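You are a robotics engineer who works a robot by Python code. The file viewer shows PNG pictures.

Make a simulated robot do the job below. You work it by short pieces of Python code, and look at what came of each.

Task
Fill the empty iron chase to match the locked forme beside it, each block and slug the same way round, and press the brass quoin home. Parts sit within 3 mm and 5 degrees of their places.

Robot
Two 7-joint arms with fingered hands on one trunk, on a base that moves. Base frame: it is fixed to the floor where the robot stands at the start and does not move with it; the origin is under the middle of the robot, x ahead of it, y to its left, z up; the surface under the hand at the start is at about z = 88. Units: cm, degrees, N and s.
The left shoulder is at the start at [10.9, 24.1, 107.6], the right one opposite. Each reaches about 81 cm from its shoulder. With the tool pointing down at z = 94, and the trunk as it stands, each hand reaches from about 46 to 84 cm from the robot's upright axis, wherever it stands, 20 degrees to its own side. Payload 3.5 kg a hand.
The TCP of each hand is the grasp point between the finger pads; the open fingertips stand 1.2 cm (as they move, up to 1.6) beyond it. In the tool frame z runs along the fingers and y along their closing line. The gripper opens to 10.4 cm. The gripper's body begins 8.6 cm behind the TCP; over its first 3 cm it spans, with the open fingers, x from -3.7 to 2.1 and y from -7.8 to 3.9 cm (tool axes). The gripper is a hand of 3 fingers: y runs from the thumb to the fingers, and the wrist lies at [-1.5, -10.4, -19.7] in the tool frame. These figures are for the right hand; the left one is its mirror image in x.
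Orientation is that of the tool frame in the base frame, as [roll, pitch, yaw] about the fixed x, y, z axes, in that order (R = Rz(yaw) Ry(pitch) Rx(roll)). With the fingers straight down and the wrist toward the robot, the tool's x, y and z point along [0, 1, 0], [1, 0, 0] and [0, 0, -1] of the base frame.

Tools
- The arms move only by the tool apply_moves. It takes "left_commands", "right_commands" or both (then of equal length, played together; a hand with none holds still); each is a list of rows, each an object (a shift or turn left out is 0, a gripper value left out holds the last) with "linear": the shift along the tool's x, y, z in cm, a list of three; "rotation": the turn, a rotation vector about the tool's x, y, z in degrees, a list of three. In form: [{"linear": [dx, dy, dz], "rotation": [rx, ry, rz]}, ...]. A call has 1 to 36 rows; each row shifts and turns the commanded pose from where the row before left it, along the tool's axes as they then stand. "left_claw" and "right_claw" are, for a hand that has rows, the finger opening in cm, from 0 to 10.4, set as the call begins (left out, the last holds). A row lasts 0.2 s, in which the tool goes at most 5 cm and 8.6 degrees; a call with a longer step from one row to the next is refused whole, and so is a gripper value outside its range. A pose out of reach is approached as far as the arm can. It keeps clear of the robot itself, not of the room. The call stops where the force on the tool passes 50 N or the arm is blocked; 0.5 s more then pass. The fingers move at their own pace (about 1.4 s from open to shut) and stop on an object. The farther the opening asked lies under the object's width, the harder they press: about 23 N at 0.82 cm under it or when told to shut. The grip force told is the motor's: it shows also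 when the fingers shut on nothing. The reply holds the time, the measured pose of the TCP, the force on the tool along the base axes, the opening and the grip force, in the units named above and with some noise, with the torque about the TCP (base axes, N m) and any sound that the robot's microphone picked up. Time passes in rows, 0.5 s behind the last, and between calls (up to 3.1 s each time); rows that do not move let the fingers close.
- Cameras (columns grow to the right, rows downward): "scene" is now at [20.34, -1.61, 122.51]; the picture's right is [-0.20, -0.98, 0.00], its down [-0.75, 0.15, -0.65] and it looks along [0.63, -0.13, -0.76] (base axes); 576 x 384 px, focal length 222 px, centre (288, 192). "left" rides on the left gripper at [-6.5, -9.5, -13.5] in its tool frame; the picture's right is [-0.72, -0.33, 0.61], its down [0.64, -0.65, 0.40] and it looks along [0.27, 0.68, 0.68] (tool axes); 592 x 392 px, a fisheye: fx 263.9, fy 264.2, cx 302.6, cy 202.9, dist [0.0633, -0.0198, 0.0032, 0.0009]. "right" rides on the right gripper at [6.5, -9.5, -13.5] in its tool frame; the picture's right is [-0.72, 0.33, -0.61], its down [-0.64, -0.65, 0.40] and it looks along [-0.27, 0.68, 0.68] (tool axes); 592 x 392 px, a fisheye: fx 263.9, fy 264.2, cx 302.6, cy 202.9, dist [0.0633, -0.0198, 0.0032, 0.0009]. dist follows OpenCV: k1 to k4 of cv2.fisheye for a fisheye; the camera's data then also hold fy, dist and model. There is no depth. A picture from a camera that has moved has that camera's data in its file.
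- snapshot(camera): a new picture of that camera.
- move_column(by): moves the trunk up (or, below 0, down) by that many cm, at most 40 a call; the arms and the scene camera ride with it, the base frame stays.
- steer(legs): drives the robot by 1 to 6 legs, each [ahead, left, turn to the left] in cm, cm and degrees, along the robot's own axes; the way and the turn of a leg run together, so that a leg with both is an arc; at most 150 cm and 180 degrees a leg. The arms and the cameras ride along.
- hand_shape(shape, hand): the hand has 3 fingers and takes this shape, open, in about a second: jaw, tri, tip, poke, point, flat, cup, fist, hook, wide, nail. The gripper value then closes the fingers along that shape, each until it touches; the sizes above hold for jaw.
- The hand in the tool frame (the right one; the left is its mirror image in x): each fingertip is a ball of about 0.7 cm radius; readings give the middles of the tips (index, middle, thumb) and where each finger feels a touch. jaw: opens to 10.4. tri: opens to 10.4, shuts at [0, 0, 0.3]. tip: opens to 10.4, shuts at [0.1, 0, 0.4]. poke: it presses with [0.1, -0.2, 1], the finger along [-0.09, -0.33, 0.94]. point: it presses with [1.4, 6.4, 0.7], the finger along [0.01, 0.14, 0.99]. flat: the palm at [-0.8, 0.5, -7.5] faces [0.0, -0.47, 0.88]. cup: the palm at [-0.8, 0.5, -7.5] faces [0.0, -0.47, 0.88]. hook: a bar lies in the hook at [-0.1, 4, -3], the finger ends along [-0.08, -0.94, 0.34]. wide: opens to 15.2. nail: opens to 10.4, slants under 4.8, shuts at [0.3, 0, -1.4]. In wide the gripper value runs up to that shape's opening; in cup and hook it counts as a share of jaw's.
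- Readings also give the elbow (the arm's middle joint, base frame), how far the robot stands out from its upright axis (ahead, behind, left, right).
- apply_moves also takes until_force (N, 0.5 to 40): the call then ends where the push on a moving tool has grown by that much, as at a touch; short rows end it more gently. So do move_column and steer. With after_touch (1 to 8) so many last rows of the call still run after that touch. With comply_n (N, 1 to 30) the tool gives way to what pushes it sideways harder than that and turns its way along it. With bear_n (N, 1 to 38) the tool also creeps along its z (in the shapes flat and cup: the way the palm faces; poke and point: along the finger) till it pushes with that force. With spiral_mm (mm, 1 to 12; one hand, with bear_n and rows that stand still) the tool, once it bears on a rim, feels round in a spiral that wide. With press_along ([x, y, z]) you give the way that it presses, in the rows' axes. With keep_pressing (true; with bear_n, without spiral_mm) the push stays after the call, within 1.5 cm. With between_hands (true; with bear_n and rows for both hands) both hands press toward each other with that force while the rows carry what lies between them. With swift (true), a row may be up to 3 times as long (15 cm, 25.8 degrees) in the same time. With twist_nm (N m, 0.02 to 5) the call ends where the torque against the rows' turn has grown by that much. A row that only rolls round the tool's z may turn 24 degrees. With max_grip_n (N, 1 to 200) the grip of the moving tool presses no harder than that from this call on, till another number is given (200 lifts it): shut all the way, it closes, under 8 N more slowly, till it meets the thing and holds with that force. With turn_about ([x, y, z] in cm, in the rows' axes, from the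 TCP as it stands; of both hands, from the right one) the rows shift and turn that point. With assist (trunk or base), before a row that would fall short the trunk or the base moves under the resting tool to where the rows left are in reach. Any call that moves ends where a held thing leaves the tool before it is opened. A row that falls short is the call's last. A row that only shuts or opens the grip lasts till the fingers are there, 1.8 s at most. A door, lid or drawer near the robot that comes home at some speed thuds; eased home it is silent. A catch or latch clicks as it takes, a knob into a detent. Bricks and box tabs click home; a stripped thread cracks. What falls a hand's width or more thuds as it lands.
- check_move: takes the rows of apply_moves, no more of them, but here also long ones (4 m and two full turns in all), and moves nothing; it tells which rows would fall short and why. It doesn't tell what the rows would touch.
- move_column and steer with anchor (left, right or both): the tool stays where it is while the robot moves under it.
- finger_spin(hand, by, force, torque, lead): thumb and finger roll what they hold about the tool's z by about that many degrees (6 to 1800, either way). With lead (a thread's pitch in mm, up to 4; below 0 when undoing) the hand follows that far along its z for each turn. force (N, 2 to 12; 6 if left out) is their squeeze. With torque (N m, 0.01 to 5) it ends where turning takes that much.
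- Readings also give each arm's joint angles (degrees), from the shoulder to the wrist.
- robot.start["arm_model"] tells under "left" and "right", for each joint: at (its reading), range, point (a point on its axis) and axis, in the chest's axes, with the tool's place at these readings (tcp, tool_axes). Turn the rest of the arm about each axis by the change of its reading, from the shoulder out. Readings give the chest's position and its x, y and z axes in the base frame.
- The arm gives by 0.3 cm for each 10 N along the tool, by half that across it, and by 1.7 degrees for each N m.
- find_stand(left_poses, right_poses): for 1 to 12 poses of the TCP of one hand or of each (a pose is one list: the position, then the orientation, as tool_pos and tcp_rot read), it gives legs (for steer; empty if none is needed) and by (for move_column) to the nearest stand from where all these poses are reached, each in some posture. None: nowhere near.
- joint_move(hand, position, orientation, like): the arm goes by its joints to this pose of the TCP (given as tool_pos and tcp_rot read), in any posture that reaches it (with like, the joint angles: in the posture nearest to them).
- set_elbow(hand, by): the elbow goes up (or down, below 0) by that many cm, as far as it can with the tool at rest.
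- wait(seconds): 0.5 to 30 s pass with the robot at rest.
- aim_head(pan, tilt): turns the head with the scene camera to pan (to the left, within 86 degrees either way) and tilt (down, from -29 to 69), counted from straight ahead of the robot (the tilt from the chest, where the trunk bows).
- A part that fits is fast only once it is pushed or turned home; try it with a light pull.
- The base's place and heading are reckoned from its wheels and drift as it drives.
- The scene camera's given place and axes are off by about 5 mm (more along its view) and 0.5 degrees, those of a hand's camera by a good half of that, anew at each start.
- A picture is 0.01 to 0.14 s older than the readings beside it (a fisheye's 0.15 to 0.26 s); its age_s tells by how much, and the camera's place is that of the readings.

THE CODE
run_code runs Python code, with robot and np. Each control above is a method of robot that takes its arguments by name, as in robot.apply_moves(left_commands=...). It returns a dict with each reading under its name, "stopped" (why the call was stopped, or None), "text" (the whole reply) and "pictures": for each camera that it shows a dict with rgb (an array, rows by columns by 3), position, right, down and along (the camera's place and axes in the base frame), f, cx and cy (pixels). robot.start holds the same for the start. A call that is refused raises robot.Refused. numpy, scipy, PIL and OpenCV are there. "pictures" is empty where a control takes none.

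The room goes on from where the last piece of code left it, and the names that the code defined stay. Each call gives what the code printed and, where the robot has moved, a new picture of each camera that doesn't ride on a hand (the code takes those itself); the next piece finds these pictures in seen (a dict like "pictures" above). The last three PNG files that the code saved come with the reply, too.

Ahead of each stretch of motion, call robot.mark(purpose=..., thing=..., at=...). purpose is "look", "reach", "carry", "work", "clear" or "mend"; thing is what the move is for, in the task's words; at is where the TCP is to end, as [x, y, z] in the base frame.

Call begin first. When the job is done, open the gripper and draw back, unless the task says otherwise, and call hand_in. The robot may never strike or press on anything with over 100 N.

Request:
begin()

```text
The code runs in /workdir/runs/start0.
time: 0.0
left_tool_pos: [54.78, 5.81, 121.93]
left_tcp_rot: [-180.0, 0.0, 90.0]
left_contact_force: [0.5, -0.7, -0.2]
left_wrist_torque: [-0.02, 0.02, 0.0]
left_opening: 10.35
left_grasp_force: 0.1
left_shape: jaw
left_fingertips: [[-0.61, 5.76, 0.27], [1.07, 5.93, 0.37], [-0.05, -5.89, 0.25]]
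left_joint angles: [131.2, 9.2, -57.2, 70.9, 68.5, -115.2, 53.9]
left_elbow: [37.05, 26.83, 122.45]
right_tool_pos: [38.52, -26.96, 120.97]
right_tcp_rot: [180.0, 0.0, 89.9]
right_contact_force: [0.5, -0.1, 0.4]
right_wrist_torque: [-0.01, 0.02, -0.02]
right_opening: 10.36
right_grasp_force: 0.1
right_shape: jaw
right_fingertips: [[0.63, 5.77, 0.33], [-1.06, 5.93, 0.4], [0.06, -5.93, 0.26]]
right_joint angles: [149.2, 57.5, -67.6, 111.0, 105.5, -115.2, 57.9]
right_elbow: [23.27, -48.0, 121.14]
trunk travel left (down, up): [-17.5, 57.9]
robot x, y, heading: [-0.03, 0.12, -0.1]
stands out: [62.4, 24.0, 34.1, 55.3]
chest position: [8.82, -0.05, 108.12]
chest axes: [[0.9685, 0.0, -0.2489], [0.0, 1.0, 0.0], [0.2489, 0.0, 0.9685]]
head pan, tilt: [-11.7, 49.6]
at 0 s; pictures: scene
```

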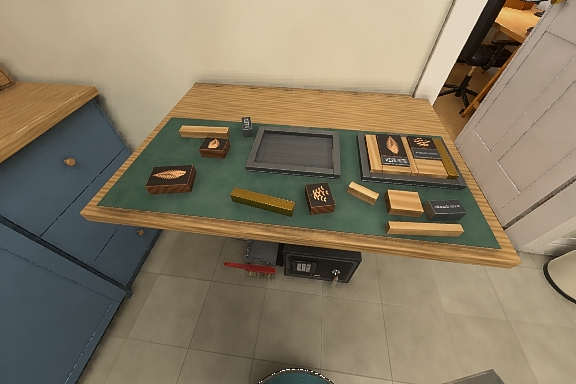

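```python
from PIL import Image
import cv2, json
print({k:(v if k not in('pictures','arm_model') else '...') for k,v in robot.start.items()})
print(robot.start['arm_model'])
s=robot.snapshot(camera='scene')
print(s.keys())
P=s['pictures']['scene'] if 'pictures' in s else s
print({k:v for k,v in P.items() if k!='rgb'})
def up(P,box,k,name):
    im=Image.fromarray(P['rgb']).crop(box); im=im.resize((im.width*k,im.height*k),Image.BICUBIC); im.save(name)
up(P,(130,100,490,250),4,'a.png')
l=robot.snapshot(camera='left')['pictures']['left']; r=robot.snapshot(camera='right')['pictures']['right']
up(l,(0,0,592,392),2,'l.png'); up(r,(0,0,592,392),2,'r.png')
print({k:v for k,v in l.items() if k!='rgb'});print({k:v for k,v in r.items() if k!='rgb'})
```

```text
{'stopped': None, 'text': 'time: 0.0\nleft_tool_pos: [54.78, 5.81, 121.93]\nleft_tcp_rot: [-180.0, 0.0, 90.0]\nleft_contact_force: [0.5, -0.7, -0.2]\nleft_wrist_torque: [-0.02, 0.02, 0.0]\nleft_opening: 10.35\nleft_grasp_force: 0.1\nleft_shape: jaw\nleft_fingertips: [[-0.61, 5.76, 0.27], [1.07, 5.93, 0.37], [-0.05, -5.89, 0.25]]\nleft_joint angles: [131.2, 9.2, -57.2, 70.9, 68.5, -115.2, 53.9]\nleft_elbow: [37.05, 26.83, 122.45]\nright_tool_pos: [38.52, -26.96, 120.97]\nright_tcp_rot: [180.0, 0.0, 89.9]\nright_contact_force: [0.5, -0.1, 0.4]\nright_wrist_torque: [-0.01, 0.02, -0.02]\nright_opening: 10.36\nright_grasp_force: 0.1\nright_shape: jaw\nright_fingertips: [[0.63, 5.77, 0.33], [-1.06, 5.93, 0.4], [0.06, -5.93, 0.26]]\nright_joint angles: [149.2, 57.5, -67.6, 111.0, 105.5, -115.2, 57.9]\nright_elbow: [23.27, -48.0, 121.14]\ntrunk travel left (down, up): [-17.5, 57.9]\nrobot x, y, heading: [-0.03, 0.12, -0.1]\nstands out: [62.4, 24.0, 34.1, 55.3]\nchest position: [8.82, -0.05, 108.12]\nchest axes: [[0.9685, 0.0, -0.2489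], [0.0, 1.0, 0.0], [0.2489, 0.0, 0.9685]]\nhead pan, tilt: [-11.7, 49.6]', 'time': 0.0, 'left_tool_pos': [54.78, 5.81, 121.93], 'left_tcp_rot': [-180.0, 0.0, 90.0], 'left_contact_force': [0.5, -0.7, -0.2], 'left_wrist_torque': [-0.02, 0.02, 0.0], 'left_opening': 10.35, 'left_grasp_force': 0.1, 'left_shape': 'jaw', 'left_fingertips': [[-0.61, 5.76, 0.27], [1.07, 5.93, 0.37], [-0.05, -5.89, 0.25]], 'left_joint angles': [131.2, 9.2, -57.2, 70.9, 68.5, -115.2, 53.9], 'left_elbow': [37.05, 26.83, 122.45], 'right_tool_pos': [38.52, -26.96, 120.97], 'right_tcp_rot': [180.0, 0.0, 89.9], 'right_contact_force': [0.5, -0.1, 0.4], 'right_wrist_torque': [-0.01, 0.02, -0.02], 'right_opening': 10.36, 'right_grasp_force': 0.1, 'right_shape': 'jaw', 'right_fingertips': [[0.63, 5.77, 0.33], [-1.06, 5.93, 0.4], [0.06, -5.93, 0.26]], 'right_joint angles': [149.2, 57.5, -67.6, 111.0, 105.5, -115.2, 57.9], 'right_elbow': [23.27, -48.0, 121.14], 'trunk travel left (down, up)': [-17.5, 57.9], 'robot x, y, heading': [-0.03, 0.12, -0.1], 'stands out': [62.4, 24.0, 34.1, 55.3], 'chest position': [8.82, -0.05, 108.12], 'chest axes': [[0.9685, 0.0, -0.2489], [0.0, 1.0, 0.0], [0.2489, 0.0, 0.9685]], 'head pan, tilt': [-11.7, 49.6], 'pictures': '...', 'arm_model': '...'}
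{'left': {'at': [131.22, 9.24, -57.18, 70.92, 68.5, -115.17, 53.9], 'range': [[-66.0, 170.0], [-23.0, 147.0], [-147.0, 147.0], [2.0, 144.0], [-164.0, 164.0], [-115.0, 115.0], [-172.0, 172.0]], 'point': [[2.0, 17.35, 0.0], [2.0, 24.05, 0.0], [8.72, 25.5, 5.89], [23.66, 26.51, 21.04], [25.92, 21.21, 28.42], [25.94, 7.36, 41.33], [30.24, 7.37, 37.9]], 'axis': [[0.0, -1.0, 0.0], [-0.659, 0.0, 0.7522], [-0.7424, -0.1606, -0.6504], [0.6192, -0.535, -0.5747], [-0.0011, 0.7314, -0.6819], [-0.5036, -0.5895, -0.6315], [-0.7815, -0.0008, 0.6239]], 'slides': [False, False, False, False, False, False, False], 'tcp': [40.96, 5.87, 24.82], 'tool_axes': [[-0.0008, 1.0, 0.0002], [0.9686, 0.0007, 0.2486], [0.2486, 0.0004, -0.9686]]}, 'right': {'at': [149.19, 57.48, -67.57, 111.02, 105.47, -115.17, 57.86], 'range': [[-66.0, 170.0], [-23.0, 147.0], [-147.0, 147.0], [2.0, 144.0], [-164.0, 164.0], [-115.0, 115.0], [-172.0, 172.0]], 'point': [[2.0, -17.35, 0.0], [2.0, -24.05, 0.0], [4.49, -31.68, 4.18], [10.51, -48.05, 16.41], [11.04, -42.98, 24.26], [10.43, -28.47, 36.4], [14.73, -28.47, 32.97]], 'axis': [[0.0, -1.0, 0.0], [0.8589, 0.0, -0.5121], [0.2753, -0.8432, 0.4618], [-0.9587, -0.2051, 0.1971], [-0.032, 0.7664, 0.6416], [0.5282, -0.532, 0.6618], [0.7816, 0.0, -0.6238]], 'slides': [False, False, False, False, False, False, False], 'tcp': [25.45, -26.96, 19.9], 'tool_axes': [[0.0, 1.0, 0.0], [0.9685, 0.0, 0.2488], [0.2488, 0.0, -0.9685]]}}
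dict_keys(['stopped', 'text', 'taken', 'pictures'])
{'position': array([ 20.34,  -1.61, 122.51]), 'right': array([-0.202 , -0.9794,  0.    ]), 'down': array([-0.746 ,  0.1538, -0.6479]), 'along': array([ 0.6345, -0.1308, -0.7617]), 'f': 221.6, 'cx': 288.0, 'cy': 192.0, 'age_s': 0.042}
{'position': array([ 45.28,  -0.75, 135.37]), 'right': array([-0.326 , -0.7181, -0.6147]), 'down': array([-0.6536,  0.6411, -0.4022]), 'along': array([ 0.683 ,  0.2707, -0.6785]), 'f': 263.9, 'cx': 302.6, 'cy': 202.9, 'fy': 264.2, 'dist': array([ 0.0633, -0.0198,  0.0032,  0.0009]), 'model': 'fisheye', 'age_s': 0.181}
{'position': array([ 29.09, -20.65, 134.51]), 'right': array([ 0.3266, -0.7191,  0.6133]), 'down': array([-0.654 , -0.6404, -0.4027]), 'along': array([ 0.6824, -0.2695, -0.6795]), 'f': 263.9, 'cx': 302.6, 'cy': 202.9, 'fy': 264.2, 'dist': array([ 0.0633, -0.0198,  0.0032,  0.0009]), 'model': 'fisheye', 'age_s': 0.224}
at 0 s; pictures: a.png, l.png, r.png
```

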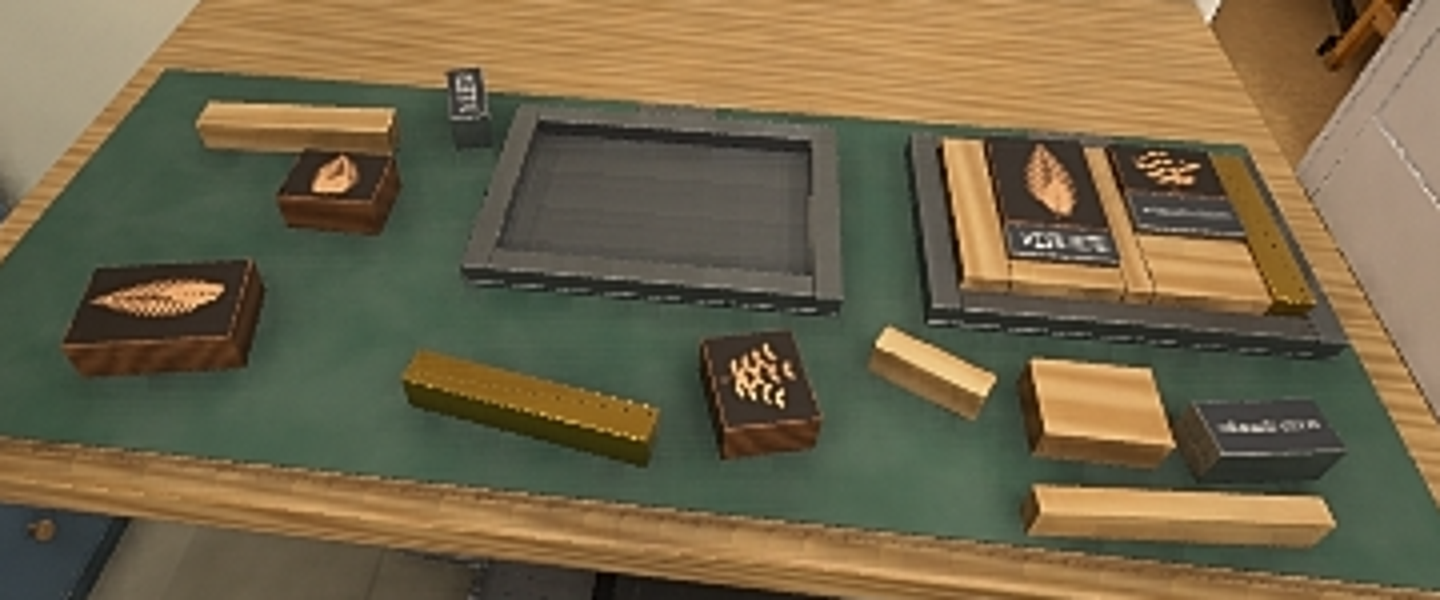

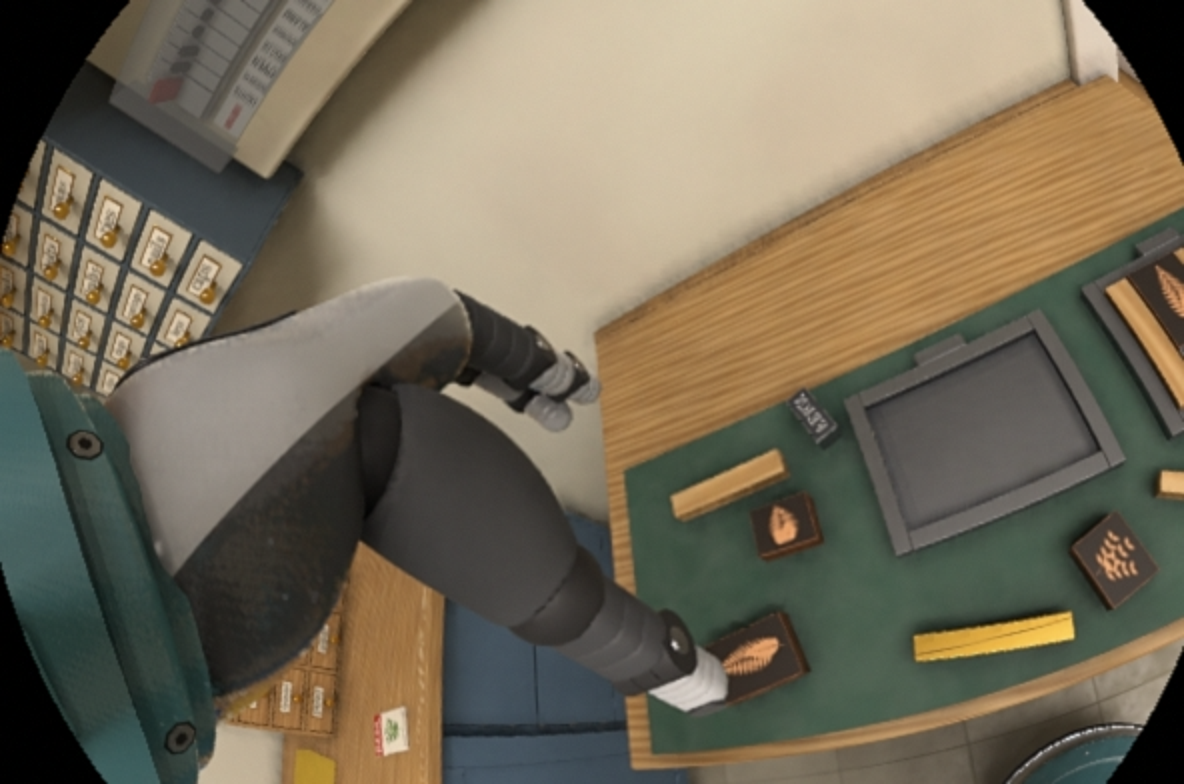

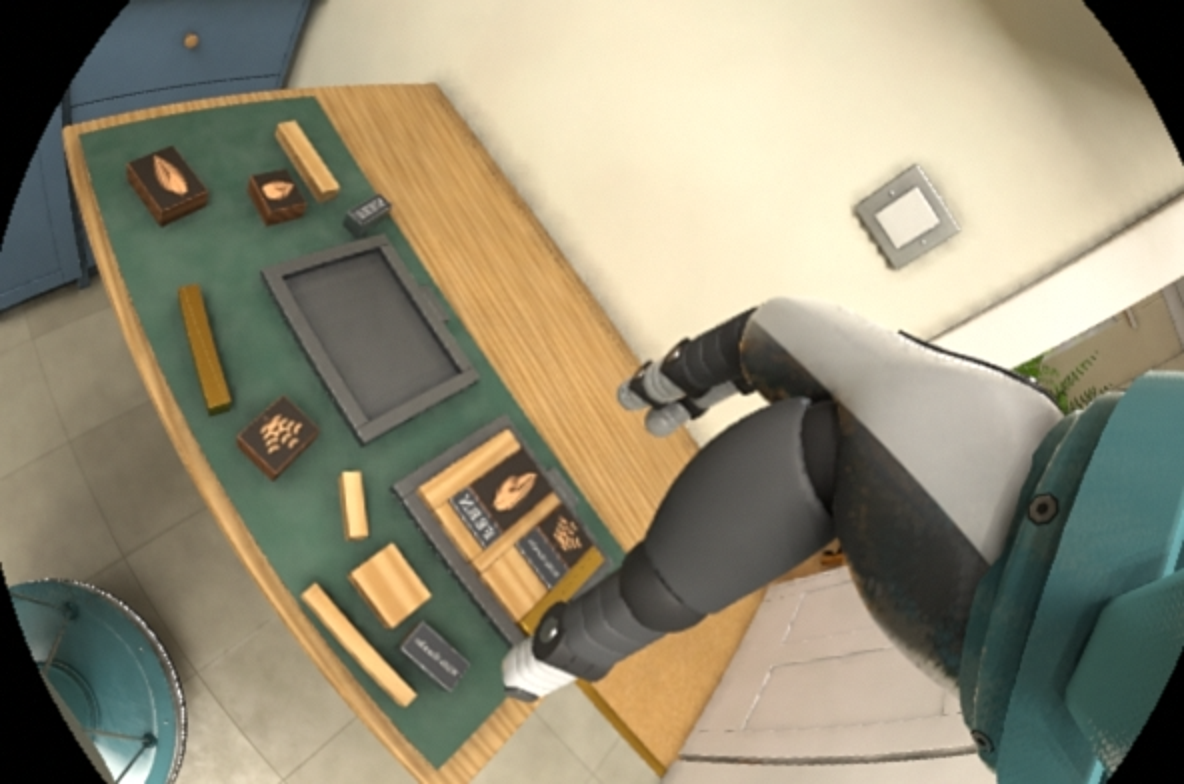

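```python
from PIL import ImageDraw
def proj(P,X):
    X=np.asarray(X,float); d=X-P['position']
    x=d@P['right']; y=d@P['down']; z=d@P['along']
    if P.get('model')=='fisheye':
        r=np.hypot(x,y)+1e-12; th=np.arctan2(r,z); k=P['dist']
        td=th*(1+k[0]*th**2+k[1]*th**4+k[2]*th**6+k[3]*th**8)
        return np.stack([P['cx']+P['f']*td*x/r,P['cy']+P['fy']*td*y/r],-1)
    return np.stack([P['cx']+P['f']*x/z,P['cy']+P['f']*y/z],-1)
def ray(P,u,v):
    if P.get('model')=='fisheye':
        a=(u-P['cx'])/P['f']; b=(v-P['cy'])/P['fy']; td=np.hypot(a,b); k=P['dist']; th=td
        for i in range(20):
            f=th*(1+k[0]*th**2+k[1]*th**4+k[2]*th**6+k[3]*th**8)-td
            th-=f/(1+3*k[0]*th**2+5*k[1]*th**4+7*k[2]*th**6+9*k[3]*th**8)
        d=np.sin(th)*(a*P['right']+b*P['down'])/max(td,1e-9)+np.cos(th)*P['along']
    else:
        d=(u-P['cx'])/P['f']*P['right']+(v-P['cy'])/P['f']*P['down']+P['along']
    return d/np.linalg.norm(d)
def onz(P,u,v,z):
    d=ray(P,u,v); return P['position']+d*(z-P['position'][2])/d[2]
def tri(obs):
    A=np.zeros((3,3));b=np.zeros(3)
    for P,u,v in obs:
        d=ray(P,u,v);M=np.eye(3)-np.outer(d,d);A+=M;b+=M@P['position']
    X=np.linalg.solve(A,b)
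    return X,[np.round(proj(P,X)-[u,v],1) for P,u,v in obs]
def snap(cam,n=6):
    ps=[robot.snapshot(camera=cam)['pictures'][cam] for i in range(n)]
    P=dict(ps[-1]); P['rgb']=np.mean([p['rgb'].astype(float) for p in ps],0).round().astype(np.uint8)
    for k in('position','right','down','along'): P[k]=np.mean([p[k] for p in ps],0)
    return P
def ortho(P,z,x0,x1,y0,y1,s=20,grid=5,name=None,gain=1):
    # image: up = +x, left = +y
    xs=x1-(np.arange(int((x1-x0)*s))+.5)/s; ys=y1-(np.arange(int((y1-y0)*s))+.5)/s
    XX,YY=np.meshgrid(xs,ys,indexing='ij')
    uv=proj(P,np.stack([XX,YY,np.full_like(XX,z)],-1)).astype(np.float32)
    im=cv2.remap(P['rgb'],uv[...,0]-OFF,uv[...,1]-OFF,cv2.INTER_CUBIC)
    if gain!=1: im=(255*(im/255.)**(1/gain)).astype(np.uint8)
    im=Image.fromarray(im)
    if grid:
        d=ImageDraw.Draw(im)
        for x in np.arange(np.ceil(x0/grid)*grid,x1,grid):
            d.text((2,(x1-x)*s-5),'%g'%x,fill=(255,255,0))
            for y in np.arange(np.ceil(y0/grid)*grid,y1,grid):
                u,v=(y1-y)*s,(x1-x)*s; d.line([u-3,v,u+3,v],fill=(0,255,255)); d.line([u,v-3,u,v+3],fill=(0,255,255))
        for y in np.arange(np.ceil(y0/grid)*grid,y1,grid): d.text(((y1-y)*s-6,2),'%g'%y,fill=(255,255,0))
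    if name: im.save(name)
    return im
OFF=0.0
S0=snap('scene');L0=snap('left');R0=snap('right')
for n,P in(('s',S0),('l',L0),('r',R0)): ortho(P,90.5,38,80,-52,26,18,name=n+'.png')
```

```text
at 0 s; pictures: s.png, l.png, r.png
```

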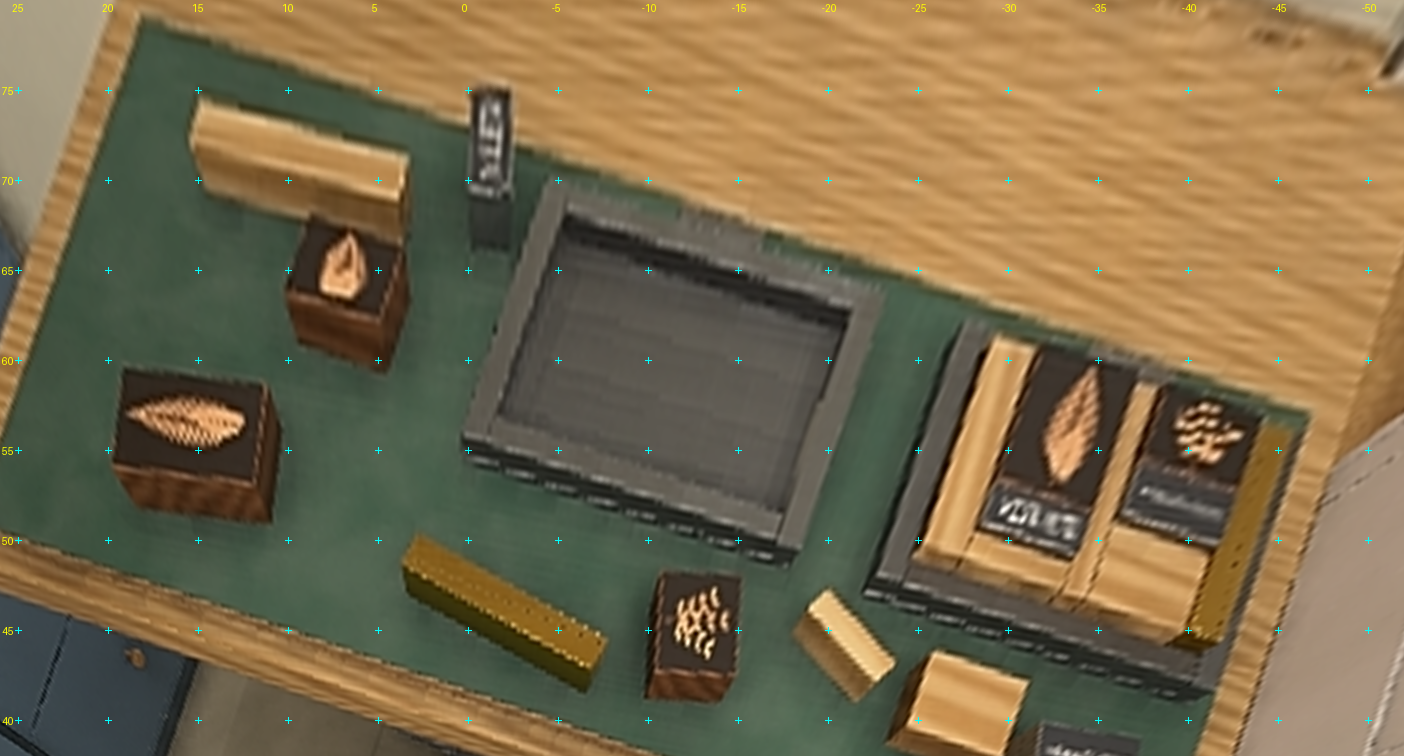

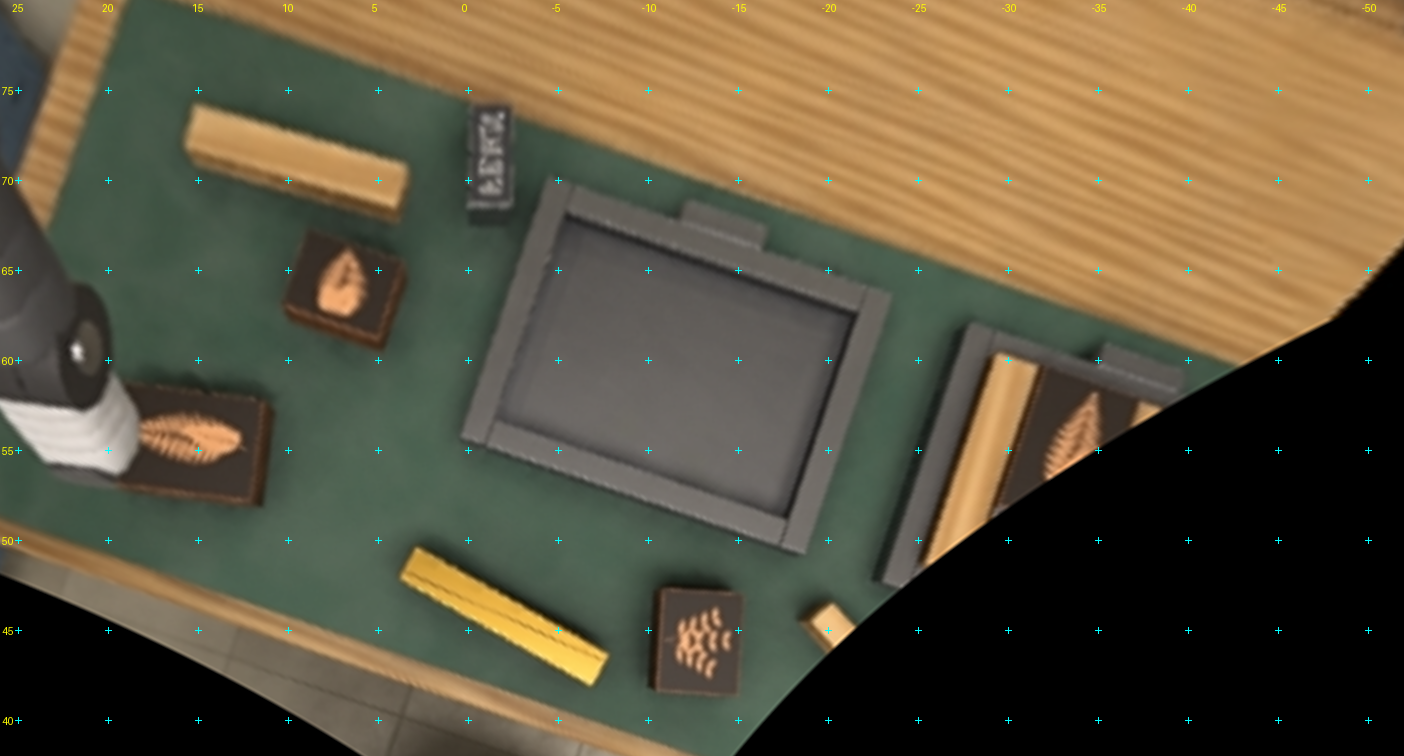

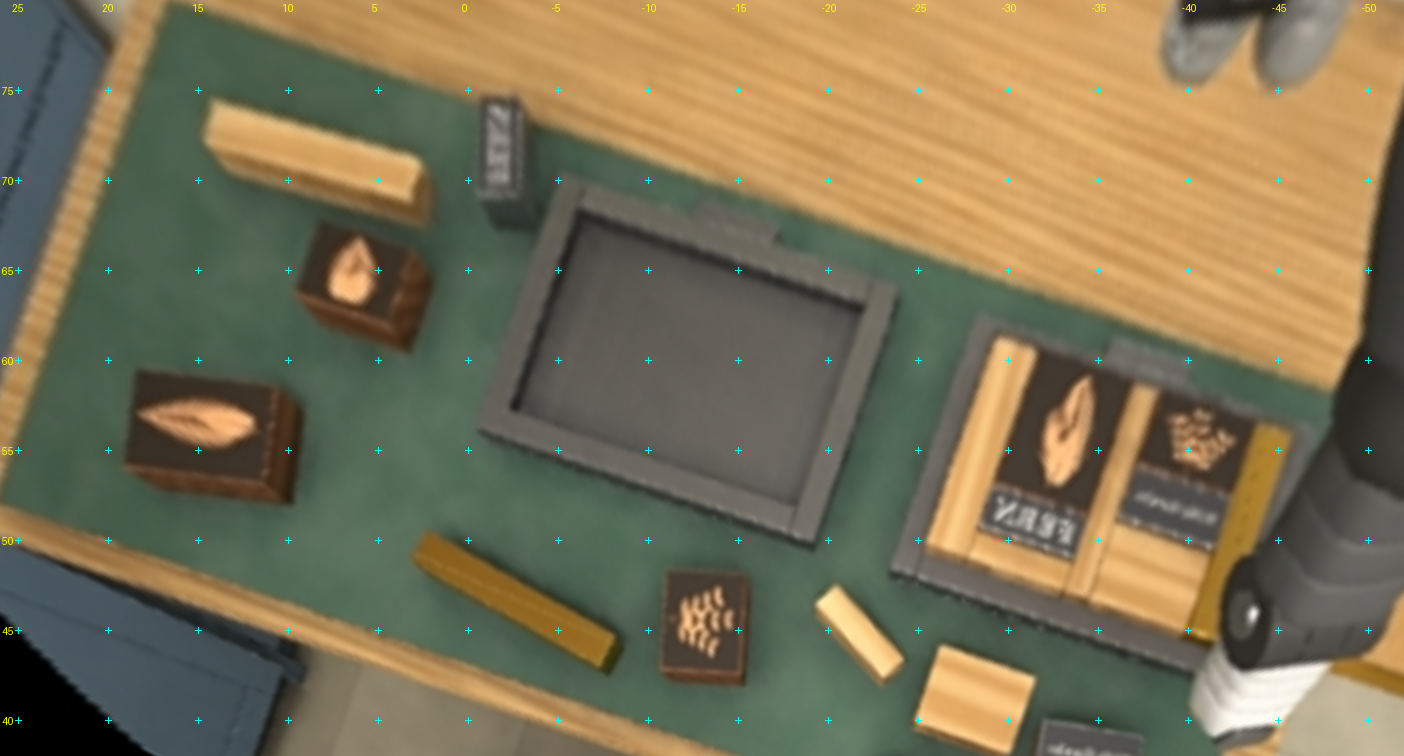

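```python
def orth2(P,z,c,ang,w,h,s=30,grid=2,gain=1,lab=True):
    # local a (right in picture), b (up in picture); b-axis heading ang (deg from +x)
    t=np.radians(ang); B=np.array([np.cos(t),np.sin(t)]); A=np.array([np.sin(t),-np.cos(t)])
    a=-w/2+(np.arange(int(w*s))+.5)/s; b=h/2-(np.arange(int(h*s))+.5)/s
    AA,BB=np.meshgrid(a,b)
    X=np.stack([c[0]+AA*A[0]+BB*B[0],c[1]+AA*A[1]+BB*B[1],np.full_like(AA,z)],-1)
    uv=proj(P,X).astype(np.float32)
    im=cv2.remap(P['rgb'],uv[...,0]-OFF,uv[...,1]-OFF,cv2.INTER_CUBIC)
    if gain!=1: im=(255*(im/255.)**(1/gain)).astype(np.uint8)
    im=Image.fromarray(im)
    if grid:
        d=ImageDraw.Draw(im)
        ga=np.arange(np.ceil(-w/2/grid)*grid,w/2,grid); gb=np.arange(np.ceil(-h/2/grid)*grid,h/2,grid)
        for bb in gb:
            if lab:d.text((2,(h/2-bb)*s-5),'%g'%bb,fill=(255,255,0))
            for aa in ga:
                u,v=(aa+w/2)*s,(h/2-bb)*s; d.line([u-2,v,u+2,v],fill=(0,255,255)); d.line([u,v-2,u,v+2],fill=(0,255,255))
        if lab:
            for aa in ga: d.text(((aa+w/2)*s-4,2),'%g'%aa,fill=(255,255,0))
    return im
def tile(ims,name,cols=None):
    cols=cols or len(ims); w=max(i.width for i in ims);h=max(i.height for i in ims)
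    o=Image.new('RGB',(w*cols,h*((len(ims)+cols-1)//cols)))
    for k,i in enumerate(ims): o.paste(i,(k%cols*w,k//cols*h))
    o.save(name)
tile([orth2(P,91.5,(51.5,-34.5),-18,24,20,32,gain=1.3) for P in(S0,R0)],'a.png')
up(S0,(345,120,485,250),9,'b.png')
up(R0,(140,195,320,365),7,'c.png')
```

```text
at 0 s; pictures: a.png, b.png, c.png
```

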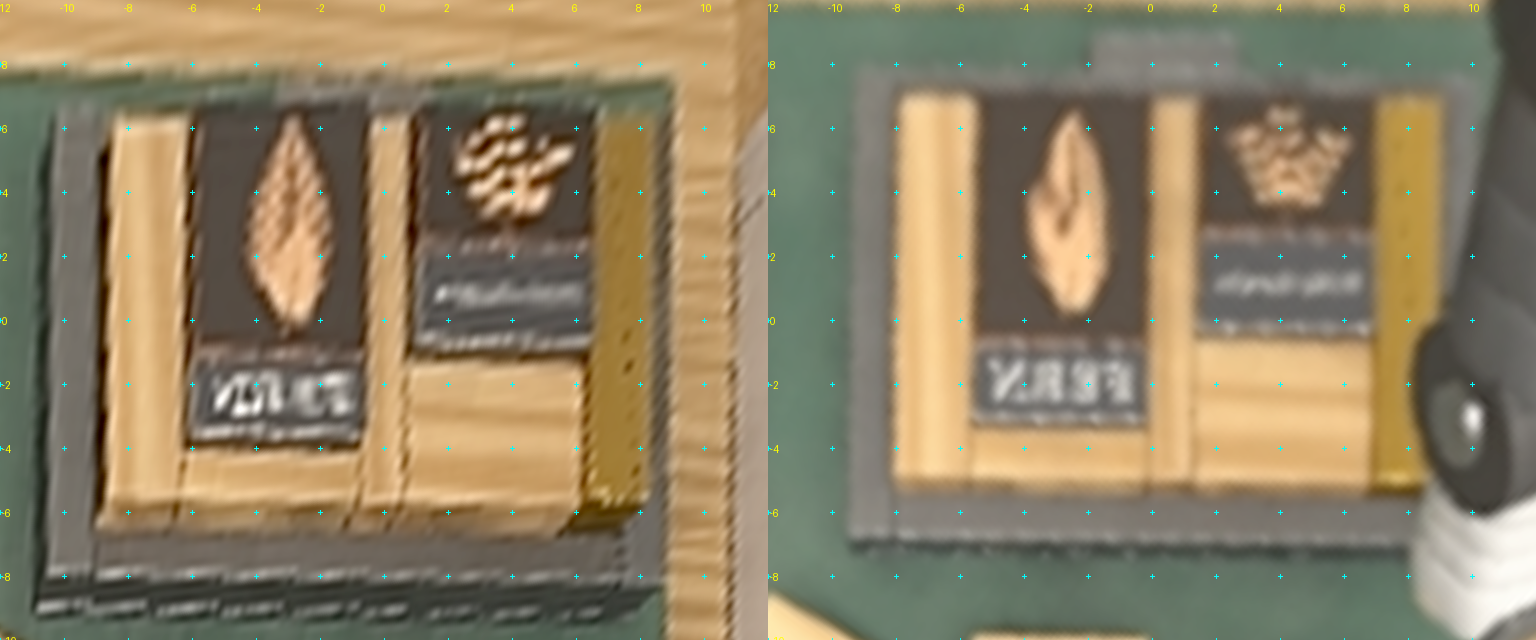

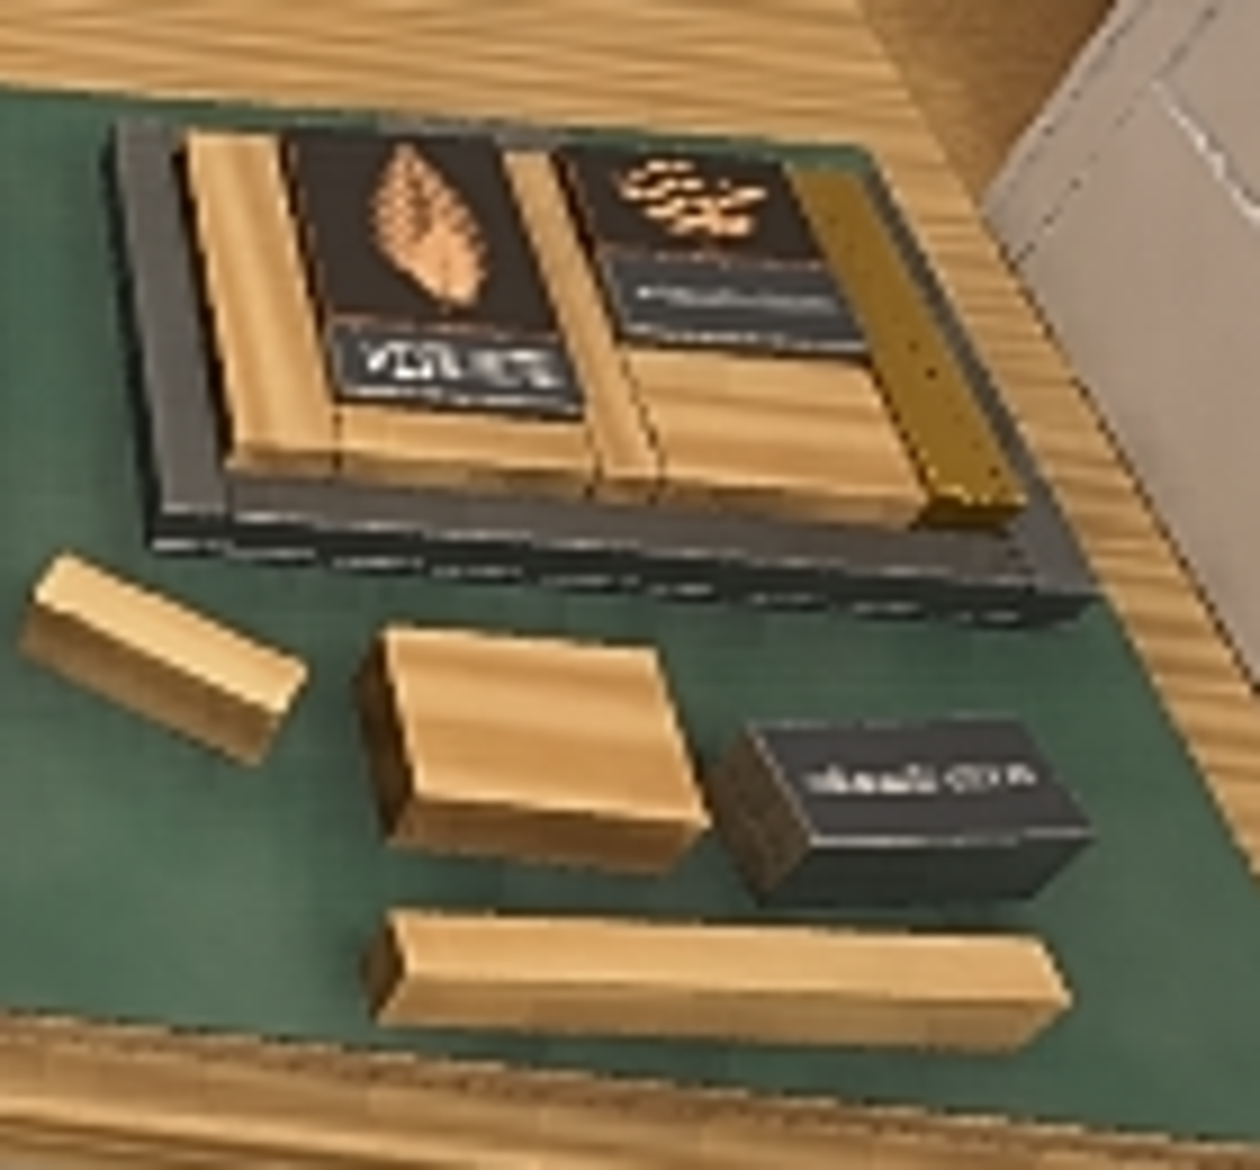

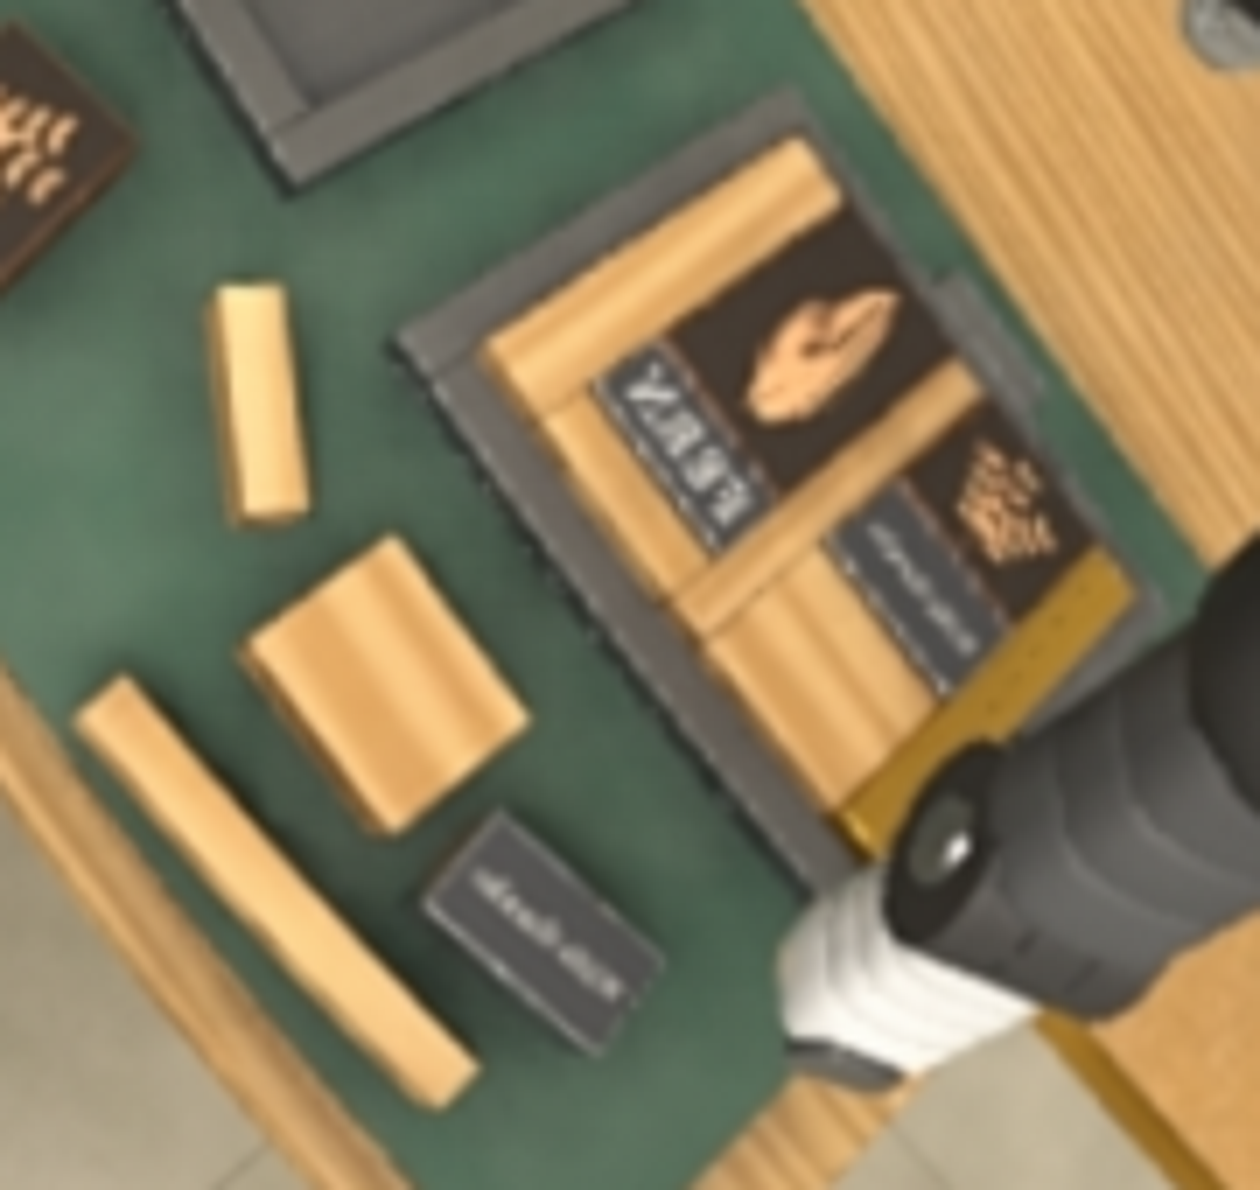

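```python
def px(P,u,v,z=90.5): return proj(P,[80-v/18,26-u/18,z])
pts={
'chFL':[(550,180),(548,178),(563,176)],'chFR':[(884,288),(891,295),(899,286)],'chNR':[(799,551),(805,553),(815,545)],'chNL':[(462,436),(461,437),(479,428)],
'matFL':[(139,16),None,(167,2)],
'woodFL':[(200,99),(193,103),(212,99)],'woodFR':[(410,157),(409,166),(421,158)],
'fernFR':[(268,383),(262,398),(279,385)],'fernNR':[(258,480),(254,497),(268,480)],
'coneFL':[(660,572),(662,588),(668,571)],'coneFR':[(741,575),(742,592),(748,574)],
'quFL':[(416,534),(415,546),(425,532)],'quFR':[(608,640),(609,655),(616,637)],
'slugFL':[(472,89),(471,104),(481,97)],'slugFR':[(512,89),(512,105),(521,97)],
'fwFL':[(992,335),(996,352),(996,337)],
}
for k,v in pts.items():
    obs=[(P,*px(P,*q)) for P,q in zip((S0,L0,R0),v) if q]
    X,e=tri(obs); print(k,X.round(2),e)
tile([orth2(P,90.5,(59.5,-11.5),-18,24,20,25,gain=1.6) for P in(S0,L0,R0)],'a.png',2)
up(S0,(140,110,350,225),7,'b.png')
up(L0,(330,150,592,360),5,'c.png')
```

```text
chFL [70.78 -4.71 89.79] [array([0.5, 0.6]), array([-0. , -1.7]), array([-1.3, -0.7])]
chFR [ 64.01 -23.59  90.37] [array([1.7, 0.2]), array([-1.3, -1.2]), array([-1.8, -0.5])]
chNR [ 49.66 -18.93  90.1 ] [array([1.7, 0.1]), array([-1.3, -1.8]), array([-2.3, -0.2])]
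chNL [56.3   0.16 89.85] [array([1.1, 0.5]), array([-0.3, -3. ]), array([-2.8, -0.7])]
matFL [83.48 19.55 87.77] [array([1.3, 1. ]), array([-0. , -1.4])]
woodFL [74.87 15.05 90.07] [array([0.1, 0.7]), array([ 0.8, -2.2]), array([-1.4, -1. ])]
woodFR [71.22  3.08 90.34] [array([0.7, 0.6]), array([-0.1, -1.9]), array([-1.6, -0.8])]
fernFR [58.25 10.95 90.69] [array([0.4, 0.7]), array([ 0.9, -3.4]), array([-2.6, -1.2])]
fernNR [52.77 11.38 90.91] [array([0.6, 0.4]), array([ 0.7, -3.6]), array([-3. , -0.9])]
coneFL [ 47.73 -10.81  90.97] [array([1.5, 0.1]), array([-1.1, -2.7]), array([-3. , -0.2])]
coneFR [ 47.52 -15.22  91.03] [array([1.5, 0.1]), array([-1.1, -2.8]), array([-3.1, -0.1])]
quFL [50.03  2.7  90.71] [array([0.9, 0.3]), array([-0.1, -2.9]), array([-2.7, -0.5])]
quFR [44.07 -7.94 90.93] [array([ 1.4, -0. ]), array([-0.9, -3.1]), array([-3.3, -0.1])]
slugFL [74.47 -0.38 90.59] [array([0.7, 0.8]), array([-0. , -1.7]), array([-1.3, -1. ])]
slugFR [74.39 -2.62 90.64] [array([0.8, 0.8]), array([-0.2, -1.6]), array([-1.3, -0.9])]
fwFL [ 60.53 -28.91  91.16] [array([ 1.5, -0.2]), array([-1.3, -1. ]), array([-1.7, -0. ])]
at 0 s; pictures: a.png, b.png, c.png
```

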